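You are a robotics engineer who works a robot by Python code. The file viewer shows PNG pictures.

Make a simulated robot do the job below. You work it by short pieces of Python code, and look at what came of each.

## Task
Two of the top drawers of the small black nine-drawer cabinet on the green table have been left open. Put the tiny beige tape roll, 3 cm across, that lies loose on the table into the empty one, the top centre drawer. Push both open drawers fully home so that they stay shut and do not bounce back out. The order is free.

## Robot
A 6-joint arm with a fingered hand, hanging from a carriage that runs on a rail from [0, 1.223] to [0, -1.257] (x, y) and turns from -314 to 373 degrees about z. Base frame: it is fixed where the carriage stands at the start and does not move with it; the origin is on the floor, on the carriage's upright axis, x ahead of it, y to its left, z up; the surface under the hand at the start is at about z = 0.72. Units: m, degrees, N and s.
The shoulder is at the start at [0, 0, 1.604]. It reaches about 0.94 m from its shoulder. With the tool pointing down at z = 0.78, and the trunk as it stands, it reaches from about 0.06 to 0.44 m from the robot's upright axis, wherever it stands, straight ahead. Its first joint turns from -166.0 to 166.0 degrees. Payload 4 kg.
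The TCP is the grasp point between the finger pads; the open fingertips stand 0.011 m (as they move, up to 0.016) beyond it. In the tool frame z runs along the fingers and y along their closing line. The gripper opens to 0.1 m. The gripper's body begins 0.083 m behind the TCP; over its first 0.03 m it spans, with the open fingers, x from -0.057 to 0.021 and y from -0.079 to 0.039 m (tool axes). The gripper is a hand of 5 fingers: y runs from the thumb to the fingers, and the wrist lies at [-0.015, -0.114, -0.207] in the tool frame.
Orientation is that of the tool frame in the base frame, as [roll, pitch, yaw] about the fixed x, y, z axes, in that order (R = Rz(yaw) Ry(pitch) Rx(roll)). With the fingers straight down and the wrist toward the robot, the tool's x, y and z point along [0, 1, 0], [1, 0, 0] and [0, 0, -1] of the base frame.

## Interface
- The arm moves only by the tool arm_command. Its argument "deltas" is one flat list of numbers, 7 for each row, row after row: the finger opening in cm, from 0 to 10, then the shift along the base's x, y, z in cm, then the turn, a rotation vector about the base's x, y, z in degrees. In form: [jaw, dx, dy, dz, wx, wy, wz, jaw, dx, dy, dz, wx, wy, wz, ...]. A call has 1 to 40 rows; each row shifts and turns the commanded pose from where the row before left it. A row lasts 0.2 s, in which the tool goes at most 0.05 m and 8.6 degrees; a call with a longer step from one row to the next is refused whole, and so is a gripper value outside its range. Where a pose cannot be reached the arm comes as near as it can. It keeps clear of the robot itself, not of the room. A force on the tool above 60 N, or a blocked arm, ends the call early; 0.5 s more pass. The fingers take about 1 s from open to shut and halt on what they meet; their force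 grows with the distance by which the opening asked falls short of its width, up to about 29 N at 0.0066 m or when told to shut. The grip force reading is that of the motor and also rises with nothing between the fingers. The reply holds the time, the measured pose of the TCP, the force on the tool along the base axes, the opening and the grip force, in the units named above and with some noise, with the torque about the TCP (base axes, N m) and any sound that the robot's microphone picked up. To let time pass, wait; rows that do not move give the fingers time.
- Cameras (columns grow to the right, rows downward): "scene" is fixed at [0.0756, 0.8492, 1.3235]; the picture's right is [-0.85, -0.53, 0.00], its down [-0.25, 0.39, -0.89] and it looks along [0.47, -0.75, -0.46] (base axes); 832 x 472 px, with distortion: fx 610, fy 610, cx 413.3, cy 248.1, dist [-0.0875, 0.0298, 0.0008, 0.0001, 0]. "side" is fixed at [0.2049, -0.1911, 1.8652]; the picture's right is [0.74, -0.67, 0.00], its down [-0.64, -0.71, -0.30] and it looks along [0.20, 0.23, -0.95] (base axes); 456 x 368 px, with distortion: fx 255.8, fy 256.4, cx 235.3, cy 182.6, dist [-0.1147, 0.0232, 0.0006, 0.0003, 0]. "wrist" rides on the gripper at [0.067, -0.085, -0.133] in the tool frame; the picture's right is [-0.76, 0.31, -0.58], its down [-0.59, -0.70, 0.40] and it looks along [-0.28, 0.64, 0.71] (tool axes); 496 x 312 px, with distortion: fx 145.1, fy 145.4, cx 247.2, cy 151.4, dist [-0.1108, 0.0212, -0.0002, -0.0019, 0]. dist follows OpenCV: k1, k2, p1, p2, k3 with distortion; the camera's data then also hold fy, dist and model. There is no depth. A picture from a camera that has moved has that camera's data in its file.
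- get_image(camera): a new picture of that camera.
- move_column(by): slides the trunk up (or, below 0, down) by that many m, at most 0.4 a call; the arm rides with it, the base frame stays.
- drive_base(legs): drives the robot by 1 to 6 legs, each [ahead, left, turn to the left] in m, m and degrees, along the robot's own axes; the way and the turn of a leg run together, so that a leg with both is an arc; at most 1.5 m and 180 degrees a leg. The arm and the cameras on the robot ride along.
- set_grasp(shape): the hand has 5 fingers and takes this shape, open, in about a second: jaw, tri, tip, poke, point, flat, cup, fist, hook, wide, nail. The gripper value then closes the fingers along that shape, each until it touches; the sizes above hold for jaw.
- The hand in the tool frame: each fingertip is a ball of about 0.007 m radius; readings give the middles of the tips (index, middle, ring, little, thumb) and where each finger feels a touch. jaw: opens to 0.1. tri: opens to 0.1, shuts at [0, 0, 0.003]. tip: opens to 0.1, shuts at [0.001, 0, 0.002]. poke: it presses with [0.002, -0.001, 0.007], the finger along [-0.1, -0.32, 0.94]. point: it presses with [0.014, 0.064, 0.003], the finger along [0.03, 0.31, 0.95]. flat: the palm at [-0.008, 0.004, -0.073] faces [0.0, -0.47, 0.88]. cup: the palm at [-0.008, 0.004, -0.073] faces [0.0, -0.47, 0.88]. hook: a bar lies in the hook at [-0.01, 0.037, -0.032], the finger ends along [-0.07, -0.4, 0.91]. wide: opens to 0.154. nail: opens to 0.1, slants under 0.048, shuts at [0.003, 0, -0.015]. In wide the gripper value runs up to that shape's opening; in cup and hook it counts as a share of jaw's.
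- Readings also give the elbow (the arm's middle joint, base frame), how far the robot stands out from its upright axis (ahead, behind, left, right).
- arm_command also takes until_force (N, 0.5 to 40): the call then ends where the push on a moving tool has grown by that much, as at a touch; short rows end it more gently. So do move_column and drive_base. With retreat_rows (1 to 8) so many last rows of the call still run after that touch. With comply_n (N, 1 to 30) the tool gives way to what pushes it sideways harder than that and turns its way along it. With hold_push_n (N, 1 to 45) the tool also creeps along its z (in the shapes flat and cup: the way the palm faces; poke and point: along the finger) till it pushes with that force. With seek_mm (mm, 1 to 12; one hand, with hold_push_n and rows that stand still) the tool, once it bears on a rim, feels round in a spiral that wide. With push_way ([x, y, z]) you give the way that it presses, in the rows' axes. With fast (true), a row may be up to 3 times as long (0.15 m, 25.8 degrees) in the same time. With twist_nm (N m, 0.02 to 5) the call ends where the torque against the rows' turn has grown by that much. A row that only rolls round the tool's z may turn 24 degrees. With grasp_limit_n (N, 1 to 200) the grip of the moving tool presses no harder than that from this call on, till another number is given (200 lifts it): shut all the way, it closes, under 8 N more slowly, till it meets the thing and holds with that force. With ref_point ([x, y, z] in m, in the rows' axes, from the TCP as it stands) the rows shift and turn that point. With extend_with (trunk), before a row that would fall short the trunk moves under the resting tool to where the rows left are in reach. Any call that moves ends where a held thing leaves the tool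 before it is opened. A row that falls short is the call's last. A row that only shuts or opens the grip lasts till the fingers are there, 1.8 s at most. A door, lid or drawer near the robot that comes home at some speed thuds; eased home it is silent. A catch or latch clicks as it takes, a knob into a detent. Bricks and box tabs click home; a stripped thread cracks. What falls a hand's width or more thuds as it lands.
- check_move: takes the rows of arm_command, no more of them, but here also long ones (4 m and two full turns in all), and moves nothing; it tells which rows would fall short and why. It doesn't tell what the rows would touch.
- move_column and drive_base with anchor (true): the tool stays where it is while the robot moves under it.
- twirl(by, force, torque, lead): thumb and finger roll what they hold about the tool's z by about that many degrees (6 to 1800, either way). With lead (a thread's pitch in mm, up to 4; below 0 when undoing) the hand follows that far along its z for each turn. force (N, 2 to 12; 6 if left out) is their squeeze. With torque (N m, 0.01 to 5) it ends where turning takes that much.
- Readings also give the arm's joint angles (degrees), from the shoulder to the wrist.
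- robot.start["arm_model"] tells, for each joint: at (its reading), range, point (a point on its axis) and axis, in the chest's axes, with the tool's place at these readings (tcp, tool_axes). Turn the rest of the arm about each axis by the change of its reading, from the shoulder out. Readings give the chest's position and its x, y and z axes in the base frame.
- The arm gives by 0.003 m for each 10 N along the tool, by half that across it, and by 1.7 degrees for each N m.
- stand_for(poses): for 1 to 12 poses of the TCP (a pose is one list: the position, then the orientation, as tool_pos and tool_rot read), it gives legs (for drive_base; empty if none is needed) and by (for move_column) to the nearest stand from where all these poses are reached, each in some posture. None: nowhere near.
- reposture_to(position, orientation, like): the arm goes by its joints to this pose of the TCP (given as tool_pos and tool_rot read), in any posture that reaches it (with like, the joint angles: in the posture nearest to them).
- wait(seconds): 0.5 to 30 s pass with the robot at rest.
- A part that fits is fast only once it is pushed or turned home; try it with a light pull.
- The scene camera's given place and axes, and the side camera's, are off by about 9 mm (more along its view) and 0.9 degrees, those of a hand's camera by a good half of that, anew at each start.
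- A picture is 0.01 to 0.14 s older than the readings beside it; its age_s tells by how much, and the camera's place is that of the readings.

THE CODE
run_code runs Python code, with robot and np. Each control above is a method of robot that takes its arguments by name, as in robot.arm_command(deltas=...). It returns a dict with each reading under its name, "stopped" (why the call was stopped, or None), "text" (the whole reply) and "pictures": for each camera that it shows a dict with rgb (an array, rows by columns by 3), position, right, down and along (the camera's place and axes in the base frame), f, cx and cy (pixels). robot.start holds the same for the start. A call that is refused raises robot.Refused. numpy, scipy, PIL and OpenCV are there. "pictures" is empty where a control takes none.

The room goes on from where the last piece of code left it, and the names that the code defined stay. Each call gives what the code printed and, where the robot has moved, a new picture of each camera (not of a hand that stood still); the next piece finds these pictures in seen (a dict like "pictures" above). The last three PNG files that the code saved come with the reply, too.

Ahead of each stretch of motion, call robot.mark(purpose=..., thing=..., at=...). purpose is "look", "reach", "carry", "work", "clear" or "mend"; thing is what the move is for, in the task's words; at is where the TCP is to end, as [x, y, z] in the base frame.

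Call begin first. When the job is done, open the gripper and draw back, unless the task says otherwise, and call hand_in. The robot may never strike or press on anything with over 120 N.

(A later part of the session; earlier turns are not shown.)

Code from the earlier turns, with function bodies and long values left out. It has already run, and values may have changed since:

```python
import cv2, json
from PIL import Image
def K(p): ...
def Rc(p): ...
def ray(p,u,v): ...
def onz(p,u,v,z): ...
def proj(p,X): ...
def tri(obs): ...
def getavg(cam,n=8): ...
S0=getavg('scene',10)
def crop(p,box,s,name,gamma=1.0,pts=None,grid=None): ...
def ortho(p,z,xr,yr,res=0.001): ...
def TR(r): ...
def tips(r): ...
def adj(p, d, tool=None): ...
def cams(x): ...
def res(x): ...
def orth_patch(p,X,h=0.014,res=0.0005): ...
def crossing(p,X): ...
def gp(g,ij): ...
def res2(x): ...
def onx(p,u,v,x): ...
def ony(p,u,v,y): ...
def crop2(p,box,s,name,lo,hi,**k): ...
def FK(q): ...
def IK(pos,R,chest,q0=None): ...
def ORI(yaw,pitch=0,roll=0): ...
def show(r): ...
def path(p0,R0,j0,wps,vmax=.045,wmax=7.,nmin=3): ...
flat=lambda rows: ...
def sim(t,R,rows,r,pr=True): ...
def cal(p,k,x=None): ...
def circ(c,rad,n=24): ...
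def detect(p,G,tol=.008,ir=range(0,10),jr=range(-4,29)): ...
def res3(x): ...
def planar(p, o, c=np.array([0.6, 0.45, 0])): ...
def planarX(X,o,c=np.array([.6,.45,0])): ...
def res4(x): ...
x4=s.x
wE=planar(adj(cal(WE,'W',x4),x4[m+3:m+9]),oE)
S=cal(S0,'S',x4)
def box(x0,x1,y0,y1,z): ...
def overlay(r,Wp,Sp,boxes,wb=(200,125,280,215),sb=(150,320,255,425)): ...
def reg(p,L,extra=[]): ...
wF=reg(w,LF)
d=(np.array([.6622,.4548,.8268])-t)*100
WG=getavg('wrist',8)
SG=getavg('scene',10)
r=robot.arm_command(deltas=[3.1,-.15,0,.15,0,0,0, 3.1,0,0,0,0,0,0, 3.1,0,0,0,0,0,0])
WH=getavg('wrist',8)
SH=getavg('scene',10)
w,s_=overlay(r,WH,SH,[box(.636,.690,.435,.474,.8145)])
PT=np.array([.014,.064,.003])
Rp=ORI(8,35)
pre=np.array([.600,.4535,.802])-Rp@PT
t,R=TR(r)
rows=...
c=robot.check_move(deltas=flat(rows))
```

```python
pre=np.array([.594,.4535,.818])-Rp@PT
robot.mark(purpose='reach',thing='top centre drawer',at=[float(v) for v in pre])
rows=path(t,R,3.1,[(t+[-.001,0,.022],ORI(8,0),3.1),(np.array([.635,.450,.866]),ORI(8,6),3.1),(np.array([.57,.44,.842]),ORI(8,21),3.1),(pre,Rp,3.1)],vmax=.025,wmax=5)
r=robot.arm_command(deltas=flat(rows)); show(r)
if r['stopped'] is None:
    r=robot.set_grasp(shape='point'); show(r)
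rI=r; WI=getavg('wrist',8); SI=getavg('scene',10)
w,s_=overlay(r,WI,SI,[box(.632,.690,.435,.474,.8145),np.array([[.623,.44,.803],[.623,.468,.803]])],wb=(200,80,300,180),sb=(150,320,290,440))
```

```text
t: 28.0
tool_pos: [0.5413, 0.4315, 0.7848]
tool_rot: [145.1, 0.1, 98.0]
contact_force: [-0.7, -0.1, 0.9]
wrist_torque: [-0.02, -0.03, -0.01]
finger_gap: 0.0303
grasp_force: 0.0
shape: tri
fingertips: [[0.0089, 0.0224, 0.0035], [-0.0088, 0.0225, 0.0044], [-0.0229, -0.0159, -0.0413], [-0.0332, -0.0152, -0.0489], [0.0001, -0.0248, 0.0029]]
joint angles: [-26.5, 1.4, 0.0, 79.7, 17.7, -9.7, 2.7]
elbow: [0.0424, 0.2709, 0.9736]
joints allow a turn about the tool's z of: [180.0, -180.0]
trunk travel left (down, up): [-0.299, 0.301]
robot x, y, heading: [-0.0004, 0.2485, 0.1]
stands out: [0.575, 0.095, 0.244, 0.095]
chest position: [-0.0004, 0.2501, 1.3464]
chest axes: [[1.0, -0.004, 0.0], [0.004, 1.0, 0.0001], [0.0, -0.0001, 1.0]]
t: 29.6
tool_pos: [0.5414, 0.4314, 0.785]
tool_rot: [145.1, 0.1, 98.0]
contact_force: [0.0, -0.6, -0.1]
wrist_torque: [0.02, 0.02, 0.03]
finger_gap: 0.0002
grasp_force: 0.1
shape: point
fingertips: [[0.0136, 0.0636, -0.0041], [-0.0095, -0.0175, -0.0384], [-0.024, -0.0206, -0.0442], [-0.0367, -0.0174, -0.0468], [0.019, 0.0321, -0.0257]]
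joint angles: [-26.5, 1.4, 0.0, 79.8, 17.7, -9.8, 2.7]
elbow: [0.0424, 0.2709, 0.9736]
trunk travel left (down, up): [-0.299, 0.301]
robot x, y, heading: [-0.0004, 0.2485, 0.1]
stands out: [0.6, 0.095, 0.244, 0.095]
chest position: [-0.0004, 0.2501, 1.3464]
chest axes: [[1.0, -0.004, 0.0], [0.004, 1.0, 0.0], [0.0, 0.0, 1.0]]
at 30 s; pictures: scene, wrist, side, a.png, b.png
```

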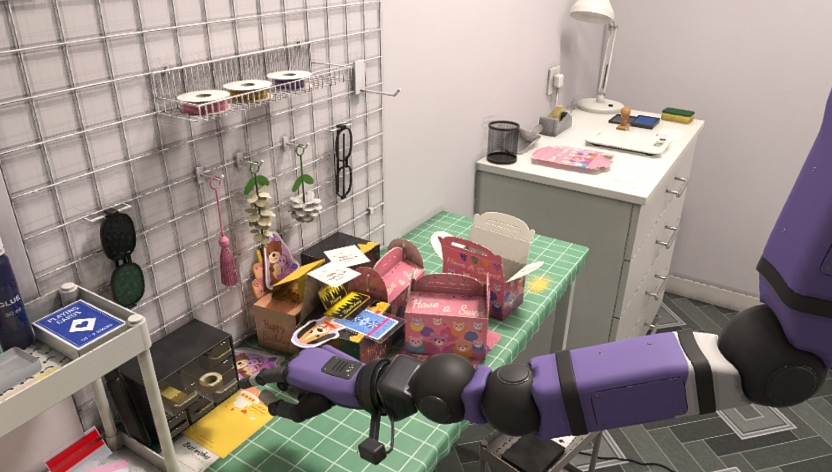

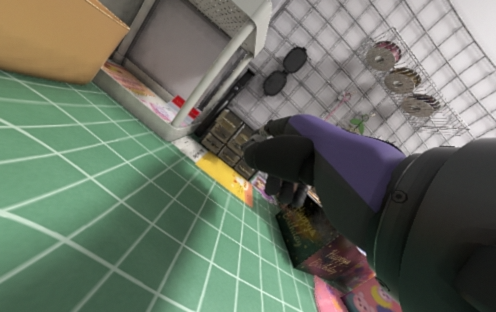

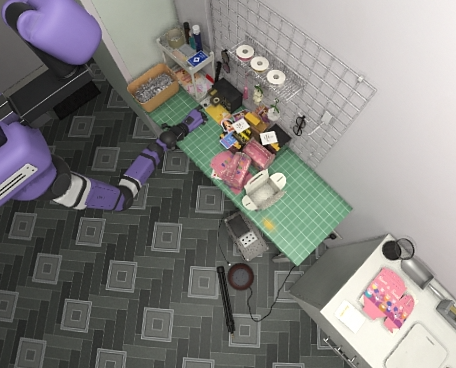

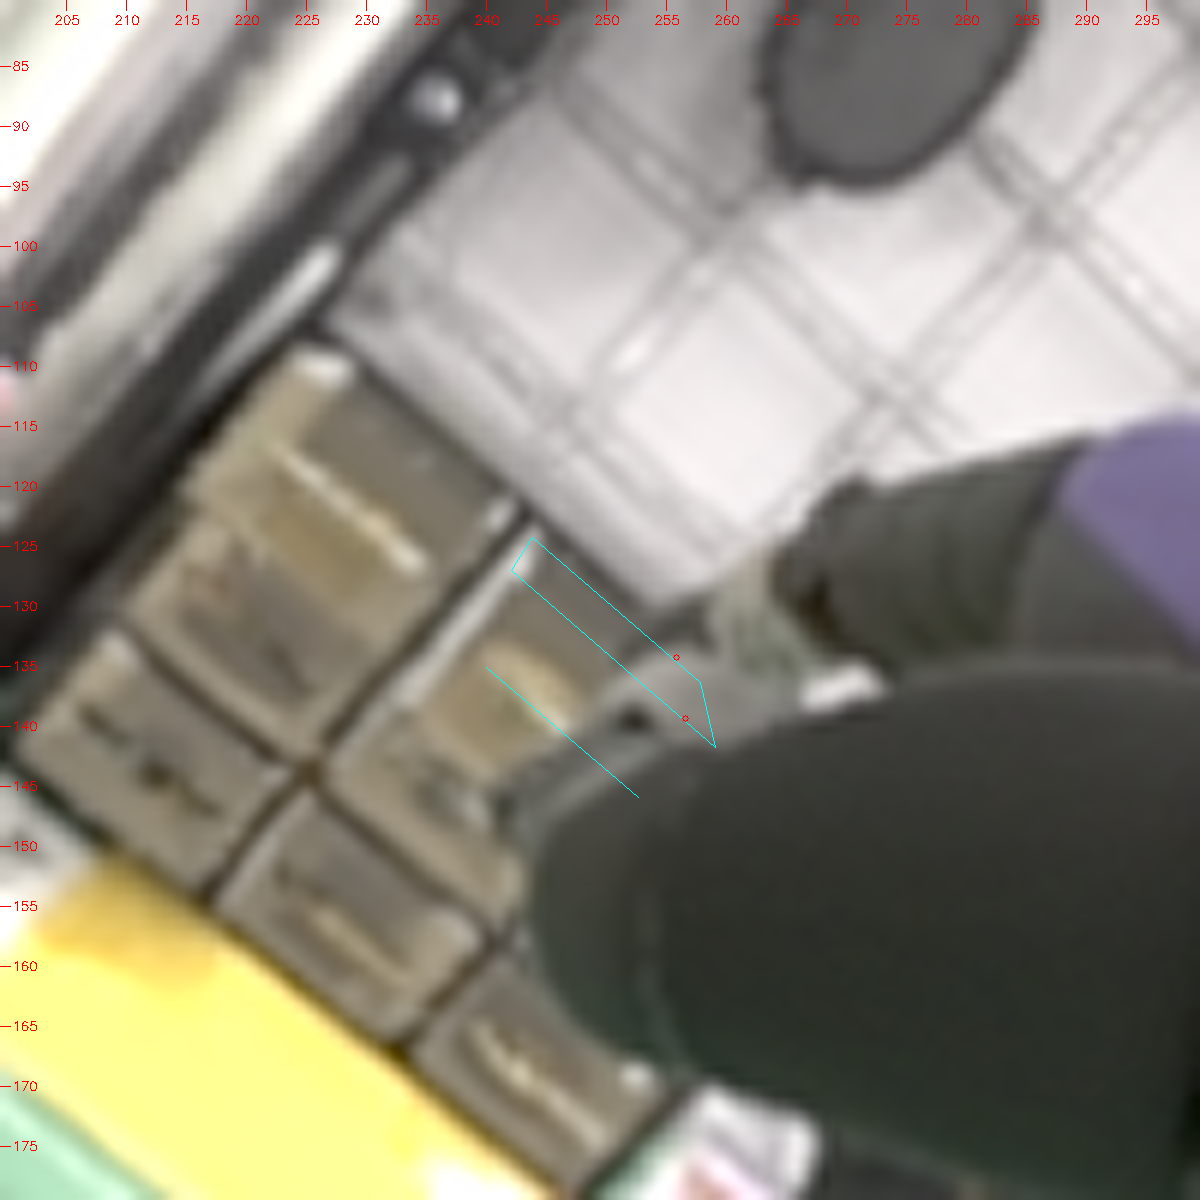

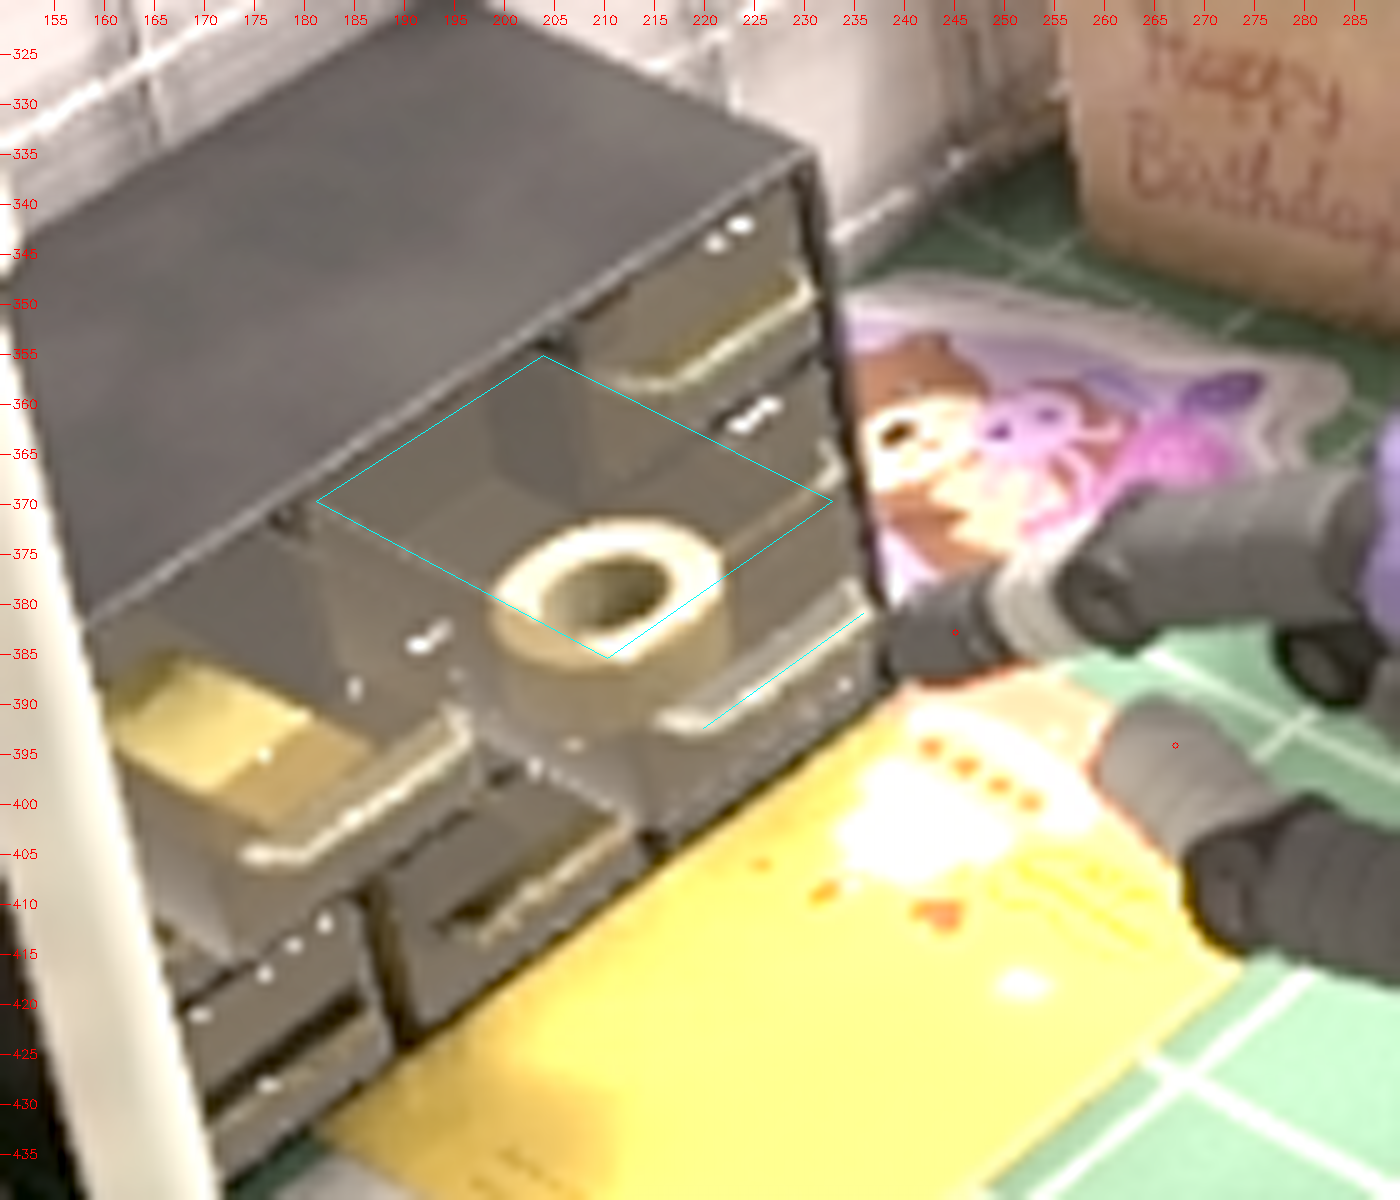

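```python
t,R=TR(r); b=tips(r)[0]; print(b)
off=b-t
robot.mark(purpose='work',thing='top centre drawer',at=[float(v) for v in np.array([.678,.4535,.8035])-off])
W_=[b,[.593,.4522,.818],[.599,.453,.811],[.605,.4535,.806],[.611,.4535,.8035]]
W_+=[[x,.4535,.8035] for x in list(np.arange(.616,.6665,.005))+[.670,.673,.675,.6765,.678,.6795,.681,.6825]]
dW=np.diff(np.array(W_,float),axis=0)*100
rows=np.c_[np.zeros(len(dW)),dW,np.zeros((len(dW),3))]
r=robot.arm_command(deltas=flat(rows),until_force=3); show(r); print(tips(r)[0],len(rows))
rJ=r; WJ=getavg('wrist',8); SJ=getavg('scene',10)
w,s_=overlay(r,WJ,SJ,[np.array([[.684,.44,.803],[.684,.468,.803]])],wb=(200,80,300,180),sb=(150,320,270,440))
```

```text
[0.5888 0.4519 0.8247]
t: 35.5
tool_pos: [0.632, 0.434, 0.7609]
tool_rot: [145.3, 0.1, 98.1]
contact_force: [-2.8, 0.8, 0.0]
wrist_torque: [-0.04, 0.0, 0.09]
finger_gap: 0.0931
grasp_force: 0.1
shape: point
fingertips: [[0.0133, 0.0616, -0.0031], [-0.0097, -0.0191, -0.0449], [-0.0224, -0.0215, -0.0508], [-0.0336, -0.0203, -0.0548], [0.0179, 0.0299, -0.0253]]
touch: [[0.011, 0.0679, -0.0035], -, -, -, -]
joint angles: [-20.3, 17.9, 0.0, 53.9, 11.5, -0.4, 3.6]
elbow: [0.1381, 0.3028, 1.0044]
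joints allow a turn about the tool's z of: [50.0, -90.0]
trunk travel left (down, up): [-0.299, 0.301]
robot x, y, heading: [-0.0004, 0.2485, 0.1]
stands out: [0.689, 0.094, 0.245, 0.094]
chest position: [-0.0014, 0.2499, 1.3466]
chest axes: [[1.0, -0.004, -0.0006], [0.004, 1.0, 0.0], [0.0006, 0.0, 1.0]]
heard: thud
stopped in row 23: the force on the tool changed by as much as was asked; the commanded pose now lies on the row's line, as far along as the tool got
[0.6785 0.4541 0.7985] 23
at 36 s; pictures: scene, wrist, side, a.png, b.png
```

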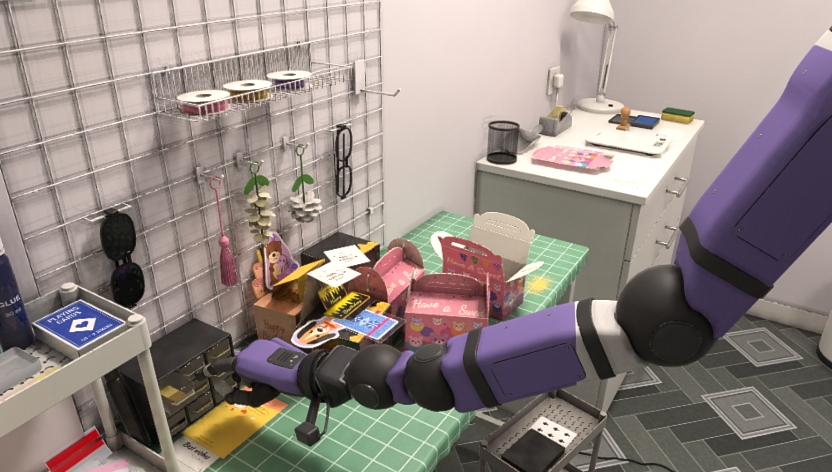

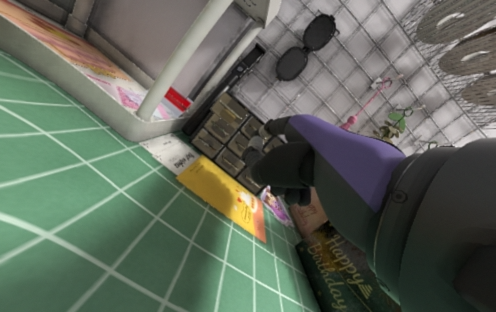

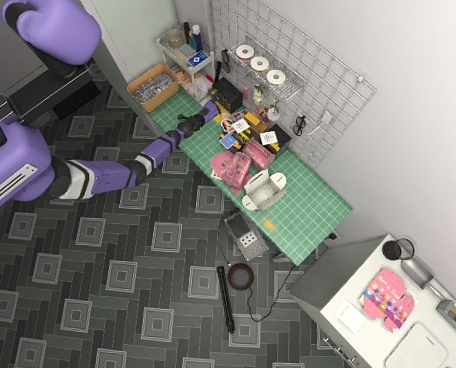

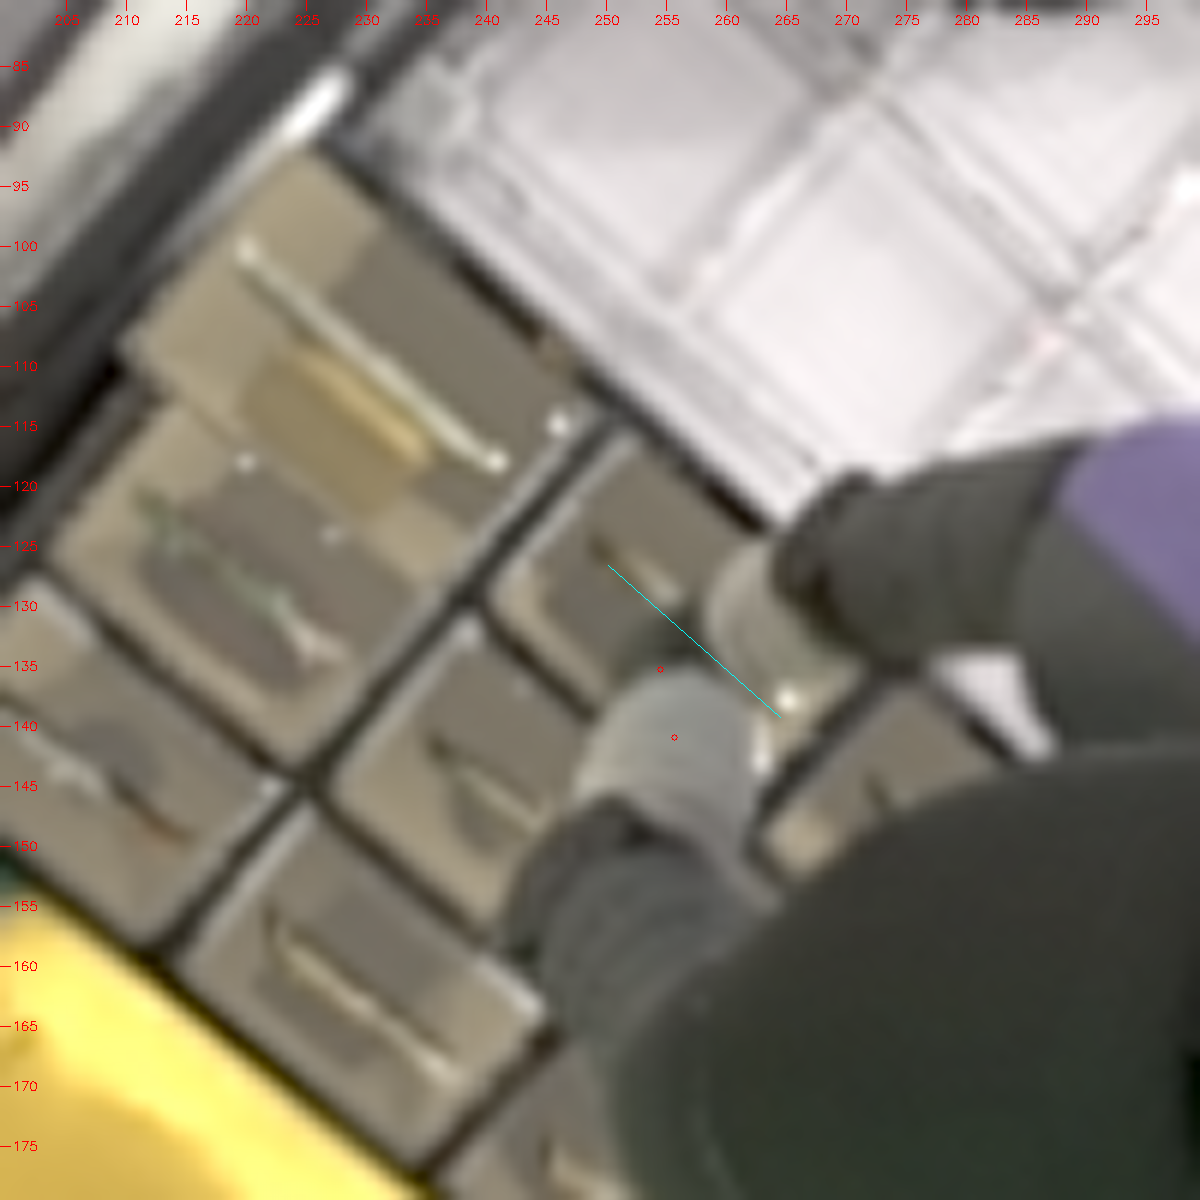

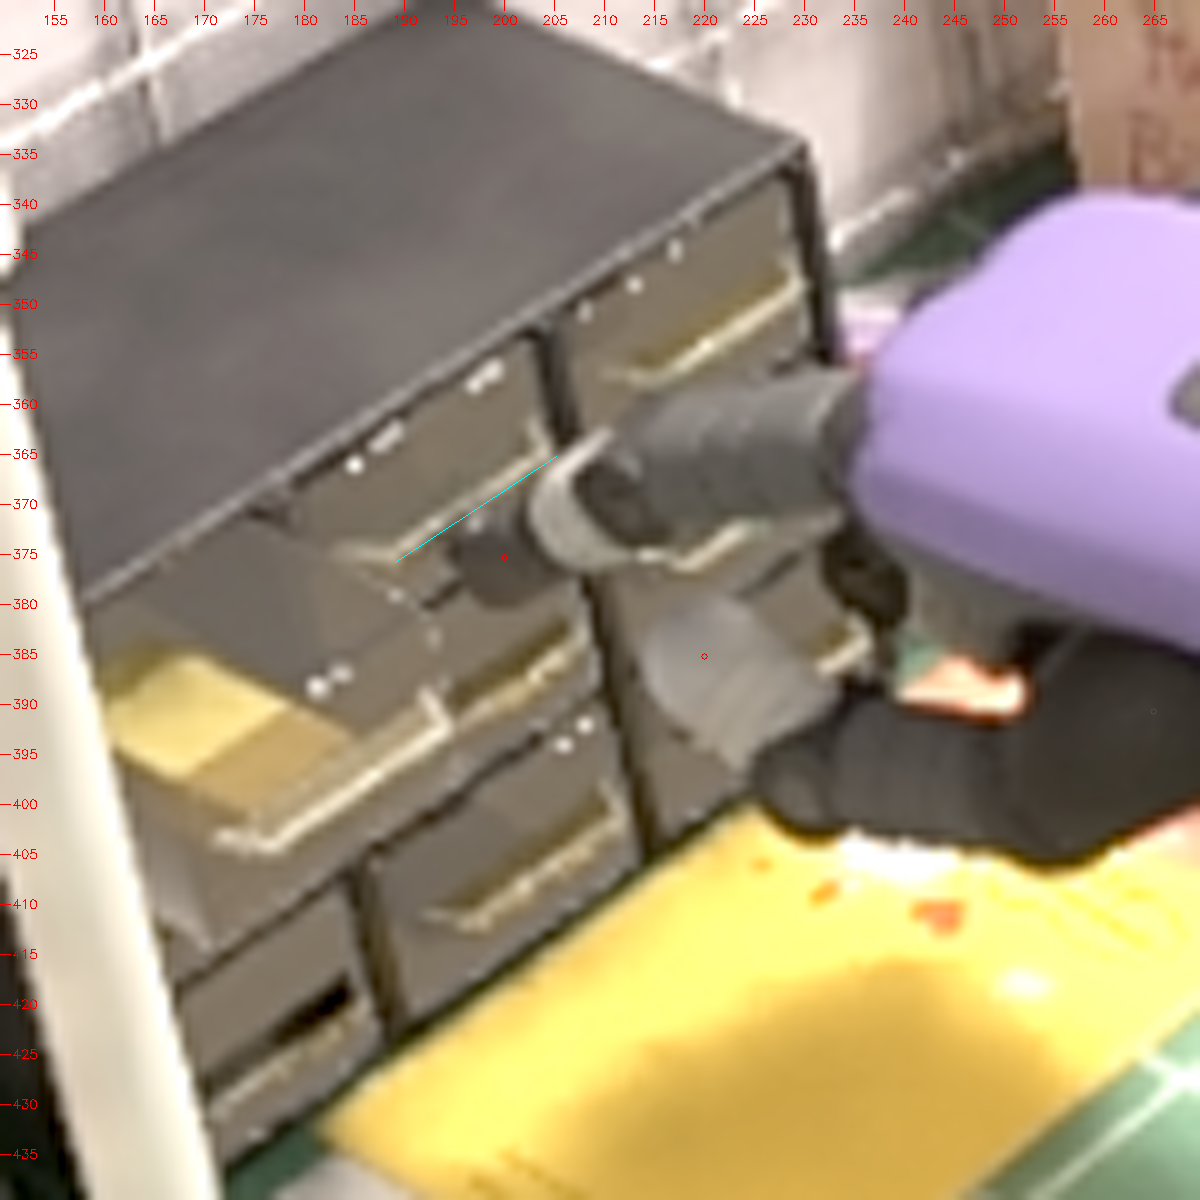

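```python
t,R=TR(r)
off=R@np.array([.0136,.0636,-.0041])
endb=np.array([.634,.4995,.8035])
robot.mark(purpose='reach',thing='top left drawer',at=[float(v) for v in endb-off])
rows=path(t,R,0,[(np.array([.660,.4545,.7995])-off,R,0),(np.array([.635,.462,.802])-off,R,0),(np.array([.627,.482,.8035])-off,R,0),(endb-off,R,0)],vmax=.016)
r=robot.arm_command(deltas=flat(rows)); show(r); print(tips(r)[0],len(rows))
rK=r; WK=getavg('wrist',8); SK=getavg('scene',12)
w,s_=overlay(r,WK,SK,[np.array([[.684,.39,.803],[.684,.468,.803]]),np.array([[.647,.487,.803],[.647,.514,.803]]),box(.6905,.7696,.3835,.527,.8184)],wb=(200,90,300,190),sb=(145,312,265,440))
```

```text
t: 37.6
tool_pos: [0.5882, 0.4791, 0.7651]
tool_rot: [145.2, 0.0, 97.9]
contact_force: [0.3, -0.1, -0.1]
wrist_torque: [-0.03, 0.02, 0.0]
finger_gap: 0.0931
grasp_force: 0.1
shape: point
fingertips: [[0.0143, 0.0613, -0.0041], [-0.0097, -0.0191, -0.0449], [-0.0224, -0.0215, -0.0508], [-0.0336, -0.0203, -0.0548], [0.0179, 0.0299, -0.0253]]
joint angles: [-29.9, 13.5, 0.0, 60.7, 20.7, -3.4, 5.7]
elbow: [0.1055, 0.3099, 0.9946]
joints allow a turn about the tool's z of: [50.0, -180.0]
trunk travel left (down, up): [-0.299, 0.301]
robot x, y, heading: [-0.0004, 0.2485, 0.1]
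stands out: [0.647, 0.097, 0.291, 0.097]
chest position: [0.0001, 0.2496, 1.346]
chest axes: [[1.0, -0.004, 0.0001], [0.004, 1.0, 0.0001], [-0.0001, -0.0001, 1.0]]
[0.6338 0.4999 0.8035] 8
at 38 s; pictures: scene, wrist, side, a.png, b.png
```

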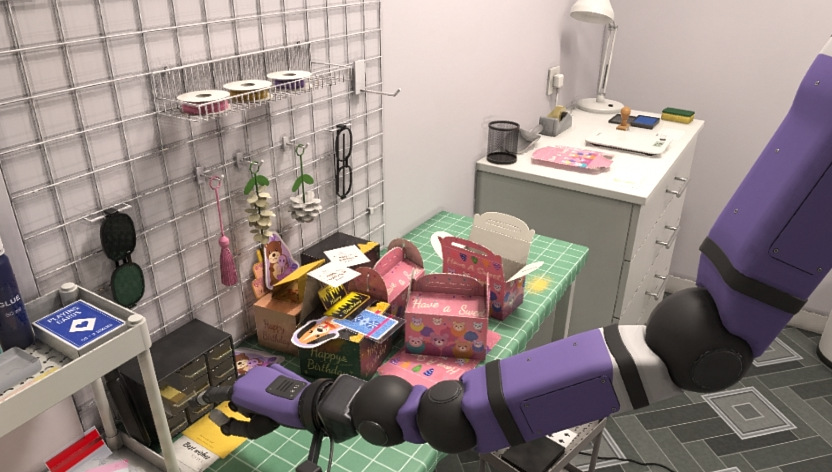

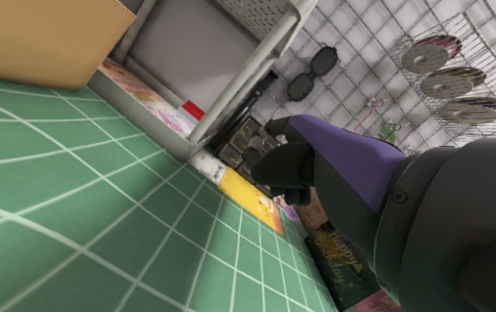

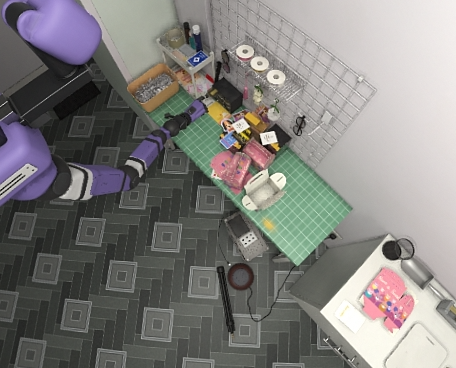

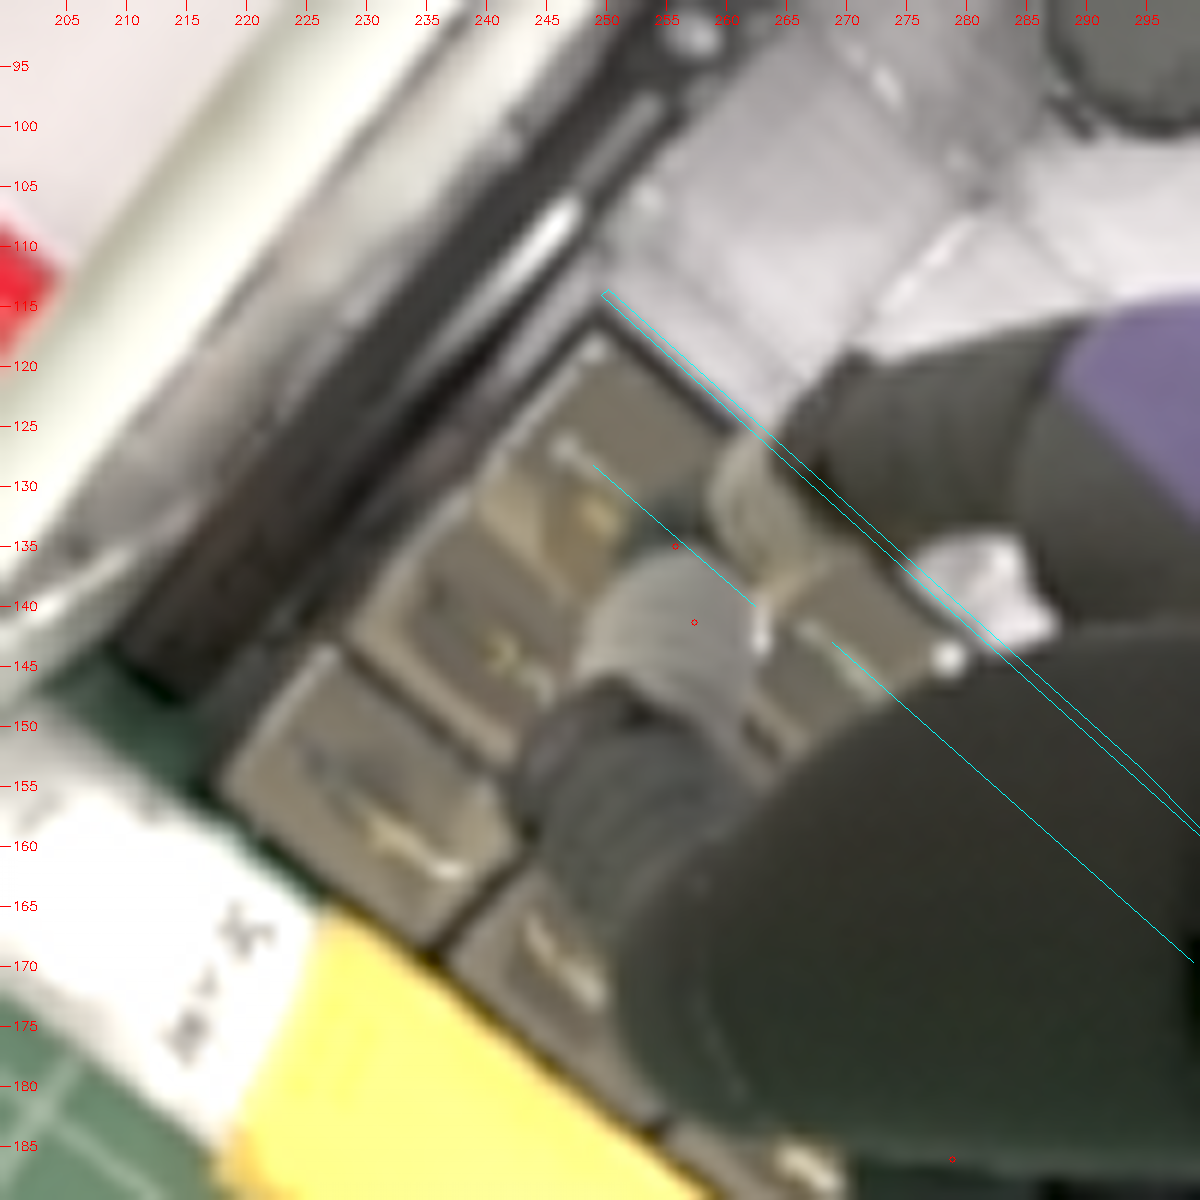

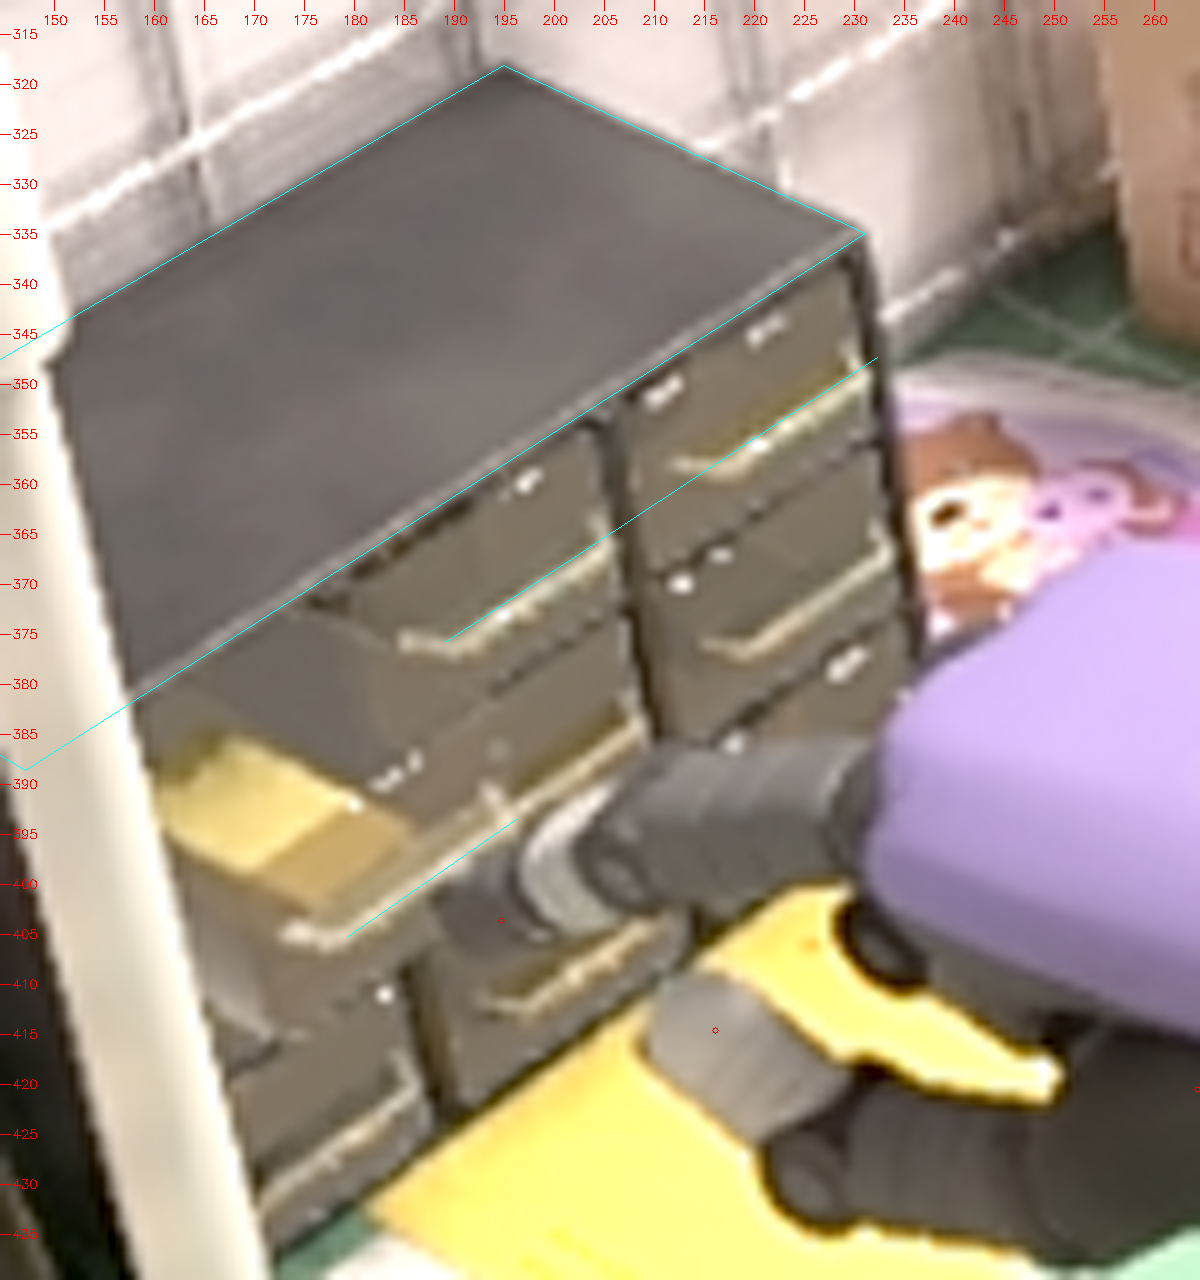

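```python
t,R=TR(r); b=tips(r)[0]
robot.mark(purpose='work',thing='top left drawer',at=[float(v) for v in np.array([.678,.5005,.804])-(b-t)])
xs=[.637,.641,.645,.649,.653,.657,.661,.6645,.6675,.670,.6718,.673,.674,.6748,.6756,.6764,.6772,.678,.6788,.6796]
W_=[b]+[[x,.5005,.8042] for x in xs]
dW=np.diff(np.array(W_,float),axis=0)*100
rows=np.c_[np.zeros(len(dW)),dW,np.zeros((len(dW),3))]
r=robot.arm_command(deltas=flat(rows),until_force=2); show(r); print(tips(r)[0],len(rows))
rL=r; WL=getavg('wrist',8); SL=getavg('scene',12)
w,s_=overlay(r,WL,SL,[np.array([[.684,.39,.803],[.684,.515,.803]]),box(.6905,.7696,.3835,.527,.8184)],wb=(200,90,300,190),sb=(145,312,265,440))
```

```text
t: 41.9
tool_pos: [0.6303, 0.4792, 0.7659]
tool_rot: [145.1, 0.2, 97.9]
contact_force: [-1.5, -0.9, 0.0]
wrist_torque: [0.04, 0.01, 0.04]
finger_gap: 0.0931
grasp_force: 0.1
shape: point
fingertips: [[0.0144, 0.0619, -0.0029], [-0.0097, -0.0191, -0.0449], [-0.0224, -0.0215, -0.0508], [-0.0336, -0.0203, -0.0548], [0.0179, 0.0299, -0.0253]]
touch: [[0.0142, 0.0683, 0.0007], -, -, -, -]
joint angles: [-26.8, 20.9, 0.0, 49.9, 17.7, 0.1, 6.0]
elbow: [0.1503, 0.3247, 1.0104]
joints allow a turn about the tool's z of: [30.0, -90.0]
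trunk travel left (down, up): [-0.299, 0.301]
robot x, y, heading: [-0.0004, 0.2485, 0.1]
stands out: [0.687, 0.095, 0.291, 0.095]
chest position: [-0.0, 0.2496, 1.346]
chest axes: [[1.0, -0.004, -0.0001], [0.004, 1.0, 0.0], [0.0001, 0.0, 1.0]]
stopped in row 19: the force on the tool changed by as much as was asked; the commanded pose now lies on the row's line, as far along as the tool got
[0.6769 0.5003 0.8036] 20
at 42 s; pictures: scene, wrist, side, a.png, b.png
```

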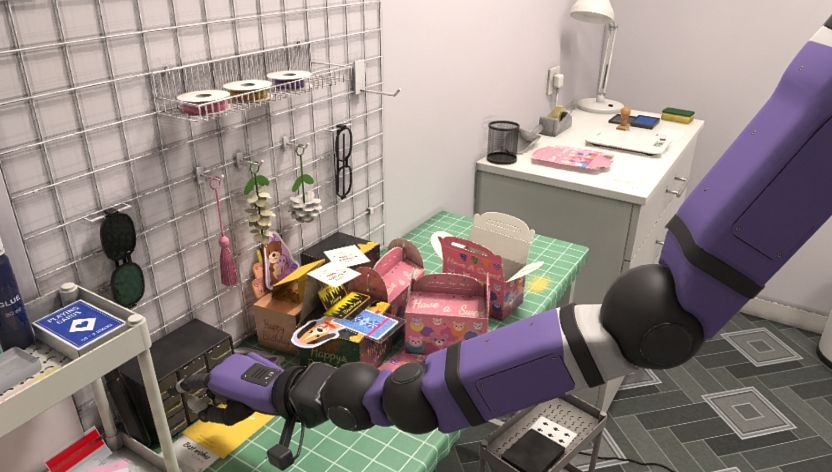

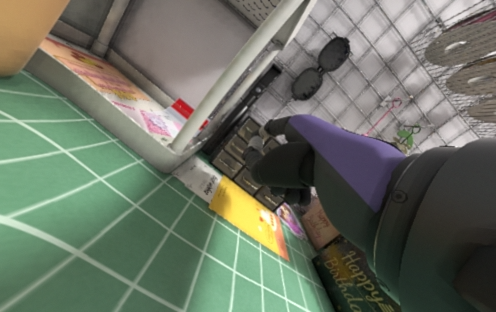

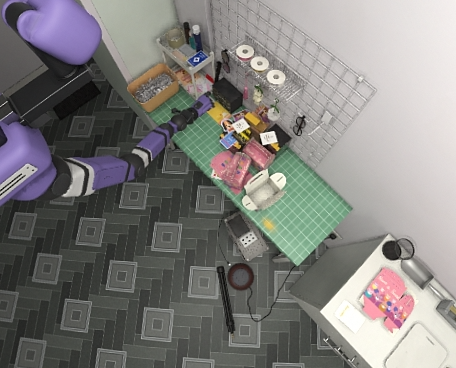

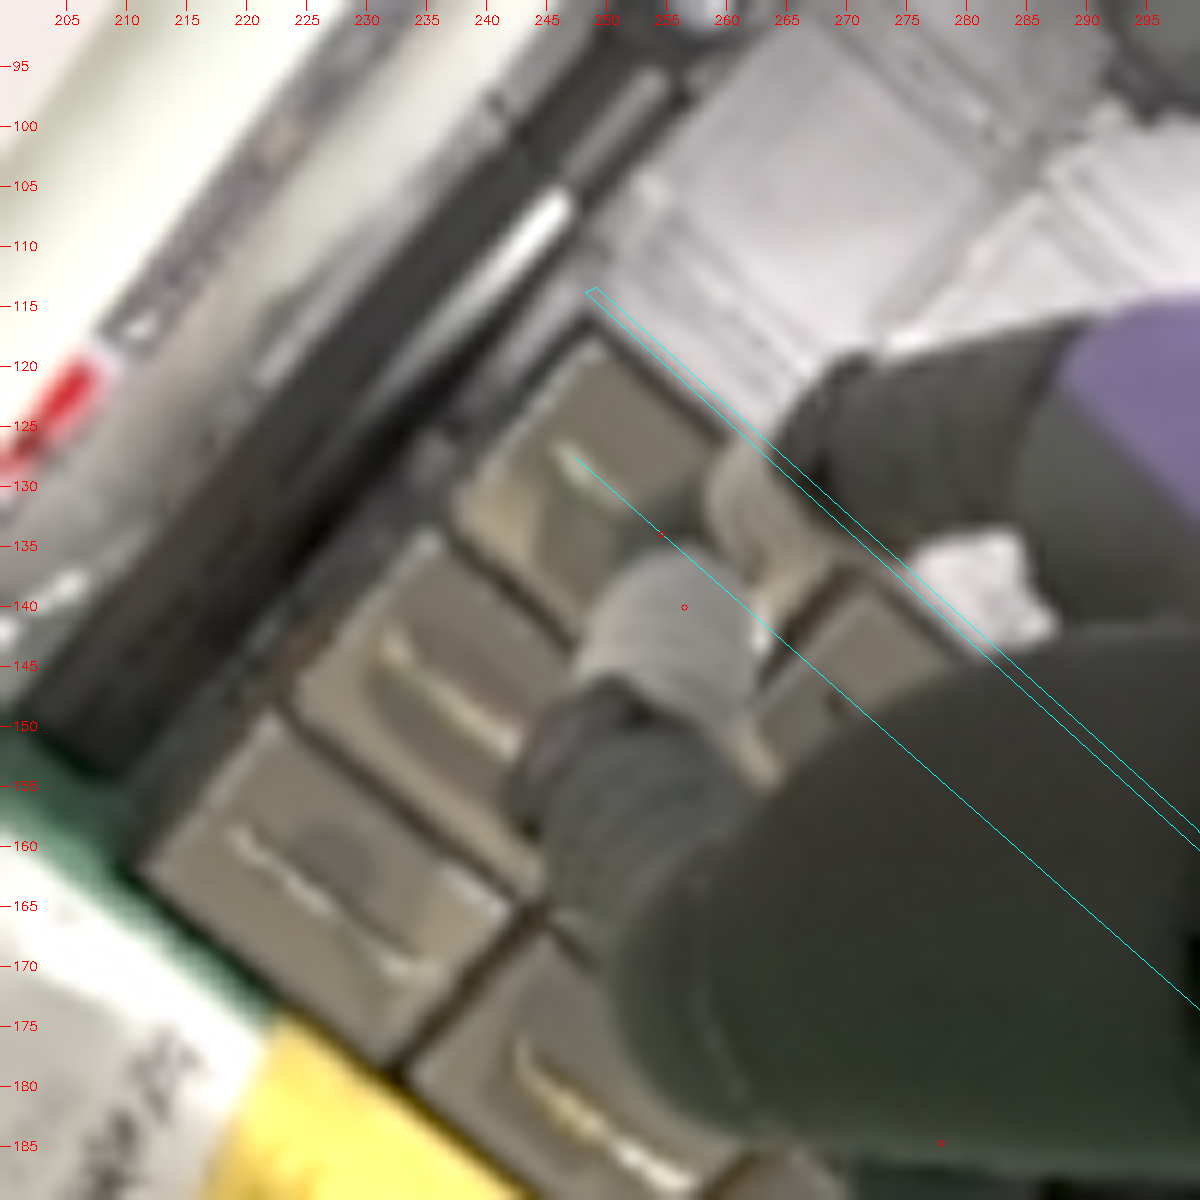

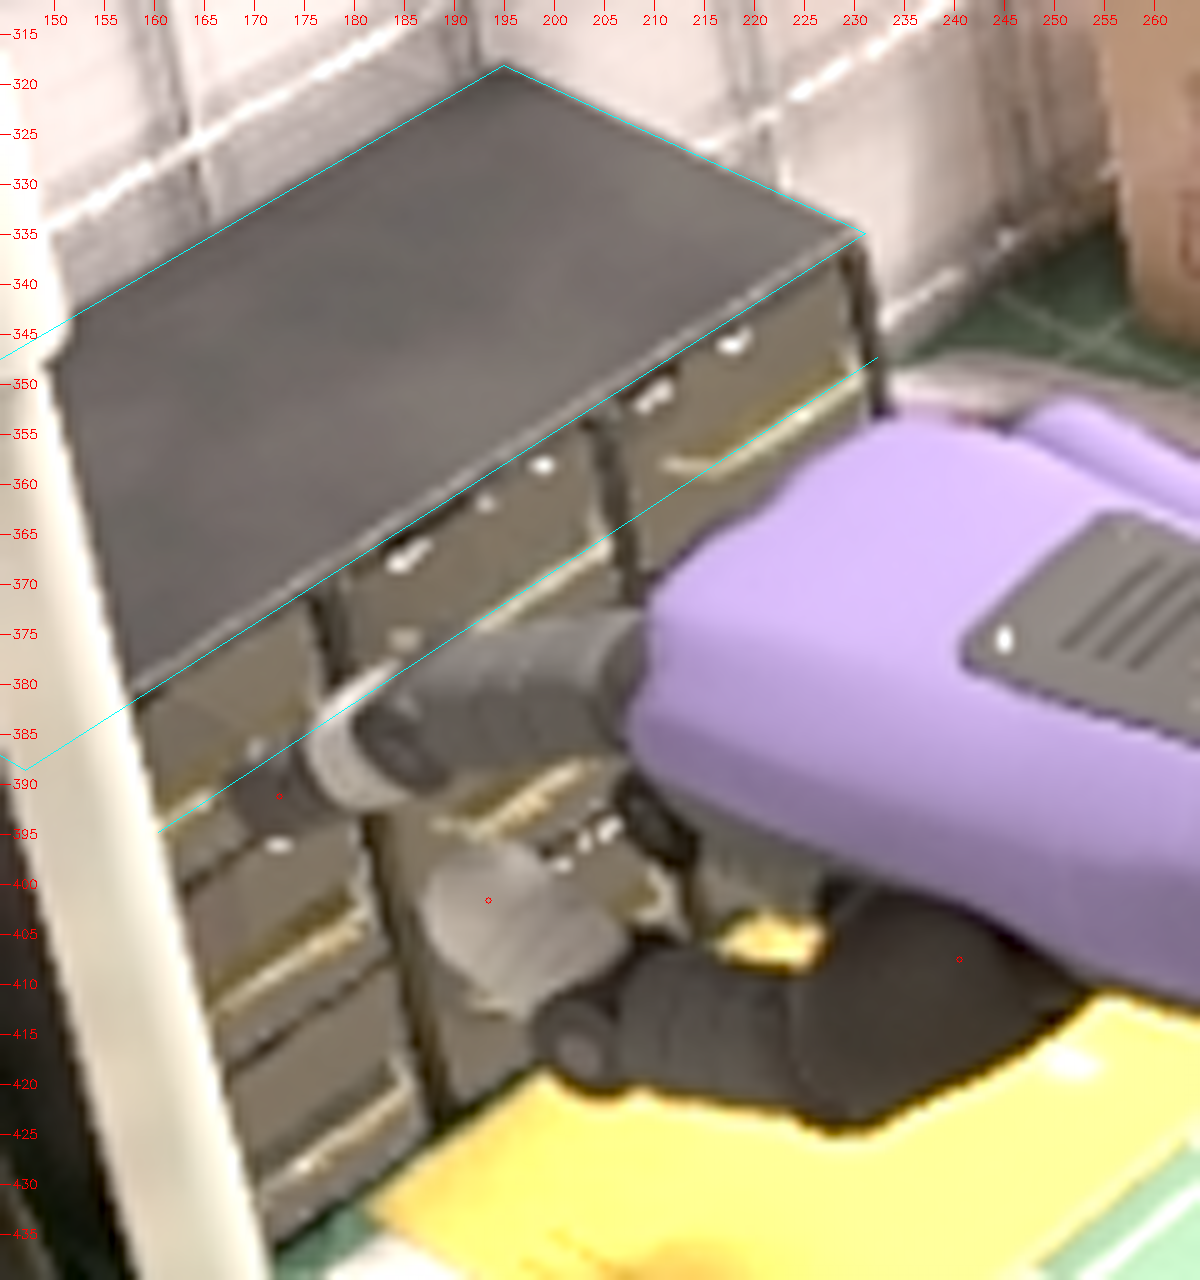

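```python
from scipy.ndimage import map_coordinates
def ridge(p,y0,y1,z,xr):
    c=cal(S0,'S',x4); g=p['rgbf'].mean(2); xs=np.arange(xr[0],xr[1],.0001); ys=np.linspace(y0,y1,25)
    X,Y=np.meshgrid(xs,ys); uv=proj(c,np.c_[X.ravel(),Y.ravel(),np.full(X.size,z)])
    pr=map_coordinates(g,[uv[:,1],uv[:,0]],order=3).reshape(X.shape).mean(0)
    w_=np.clip(pr-(pr.max()-.3*(pr.max()-pr.min())),0,None)
    return (w_*xs).sum()/w_.sum()*1000
def report(p,name):
    out=[]
    for nm,(a,b_) in {'R':(.399,.416),'C':(.445,.463),'L':(.497,.509)}.items():
        e=ridge(p,a,b_,.8184,(.686,.696))
        hs=[ridge(p,a,b_,z,(.678,.690)) for z in (.803,.7715,.740)]
        out.append('%s edge %.1f handles %s'%(nm,e,np.round(e-np.array(hs),1)))
    print(name,' | '.join(out))
Sst=dict(S0); Sst['rgbf']=S['rgbf']
for p,nm in ((Sst,'start'),(SJ,'J'),(SK,'K'),(SL,'L')): report(p,nm)
```

```text
start R edge 686.3 handles [3.2 4.7 4.3] | C edge 691.3 handles [12.   8.2 10.4] | L edge 690.0 handles [10.2  4.  10. ]
J R edge 694.7 handles [ 9.  10.3 11.1] | C edge 690.6 handles [4.5 6.7 7.4] | L edge 694.5 handles [14.9  5.5 11.7]
K R edge 692.1 handles [9.9 9.8 7.1] | C edge 692.1 handles [10.2  9.9 10.6] | L edge 691.6 handles [12.   4.2 10. ]
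L R edge 691.2 handles [8.8 9.2 2.6] | C edge 692.2 handles [9.7 9.2 6.3] | L edge 692.7 handles [ 7.3  9.4 10. ]
at 42 s; pictures: none, as the robot has not moved
```

```python
t,R=TR(r)
end=t+np.array([-.115,-.025,.045])
robot.mark(purpose='clear',thing='top left drawer',at=[float(v) for v in end])
rows=path(t,R,0,[(t+[-.02,0,.001],R,0),(t+[-.06,-.008,.016],R,0),(end,R,0)],vmax=.022)
r=robot.arm_command(deltas=flat(rows)); show(r)
rM=r; WM=getavg('wrist',10); SM=getavg('scene',25)
w,s_=overlay(r,WM,SM,[],wb=(205,100,295,190),sb=(145,312,265,440))
def rect(p,z,xr,yr,res=.00015,gain=(20,170)):
    c=cal(S0,'S',x4); xs=np.arange(xr[1],xr[0],-res); ys=np.arange(yr[1],yr[0],-res); Y,X=np.meshgrid(ys,xs)
    uv=proj(c,np.c_[X.ravel(),Y.ravel(),np.full(X.size,z)]).reshape(X.shape+(2,)).astype(np.float32)
    im=cv2.remap(p['rgbf'].astype(np.float32),uv[...,0],uv[...,1],cv2.INTER_CUBIC)
    im=np.ascontiguousarray((np.clip((im-gain[0])/(gain[1]-gain[0]),0,1)**.7*255).astype(np.uint8))
    for x in np.arange(.67,.72,.005):
        rr=int((xr[1]-x)/res); cv2.line(im,(0,rr),(12,rr),(255,0,0),1); cv2.putText(im,'%.3f'%x,(14,rr+4),0,.4,(255,0,0),1)
    return im
Image.fromarray(np.vstack([rect(p,.803,(.665,.718),(.37,.545)) for p in (Sst,SK,SM)])).save('c.png')
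```

```text
t: 43.8
tool_pos: [0.515, 0.4558, 0.8126]
tool_rot: [145.3, 0.1, 98.0]
contact_force: [0.1, 0.3, -1.5]
wrist_torque: [0.0, -0.02, 0.0]
finger_gap: 0.0931
grasp_force: 0.0
shape: point
fingertips: [[0.0144, 0.0619, -0.0029], [-0.0097, -0.0191, -0.0449], [-0.0224, -0.0215, -0.0508], [-0.0336, -0.0203, -0.0548], [0.0179, 0.0299, -0.0253]]
joint angles: [-33.3, -1.4, 0.0, 87.7, 24.7, -14.9, 1.5]
elbow: [0.0227, 0.2644, 0.9718]
joints allow a turn about the tool's z of: [80.0, -130.0]
trunk travel left (down, up): [-0.299, 0.301]
robot x, y, heading: [-0.0004, 0.2485, 0.1]
stands out: [0.573, 0.098, 0.266, 0.098]
chest position: [-0.0, 0.2496, 1.346]
chest axes: [[1.0, -0.004, 0.0], [0.004, 1.0, 0.0], [0.0, 0.0, 1.0]]
at 44 s; pictures: scene, wrist, side, a.png, b.png, c.png
```

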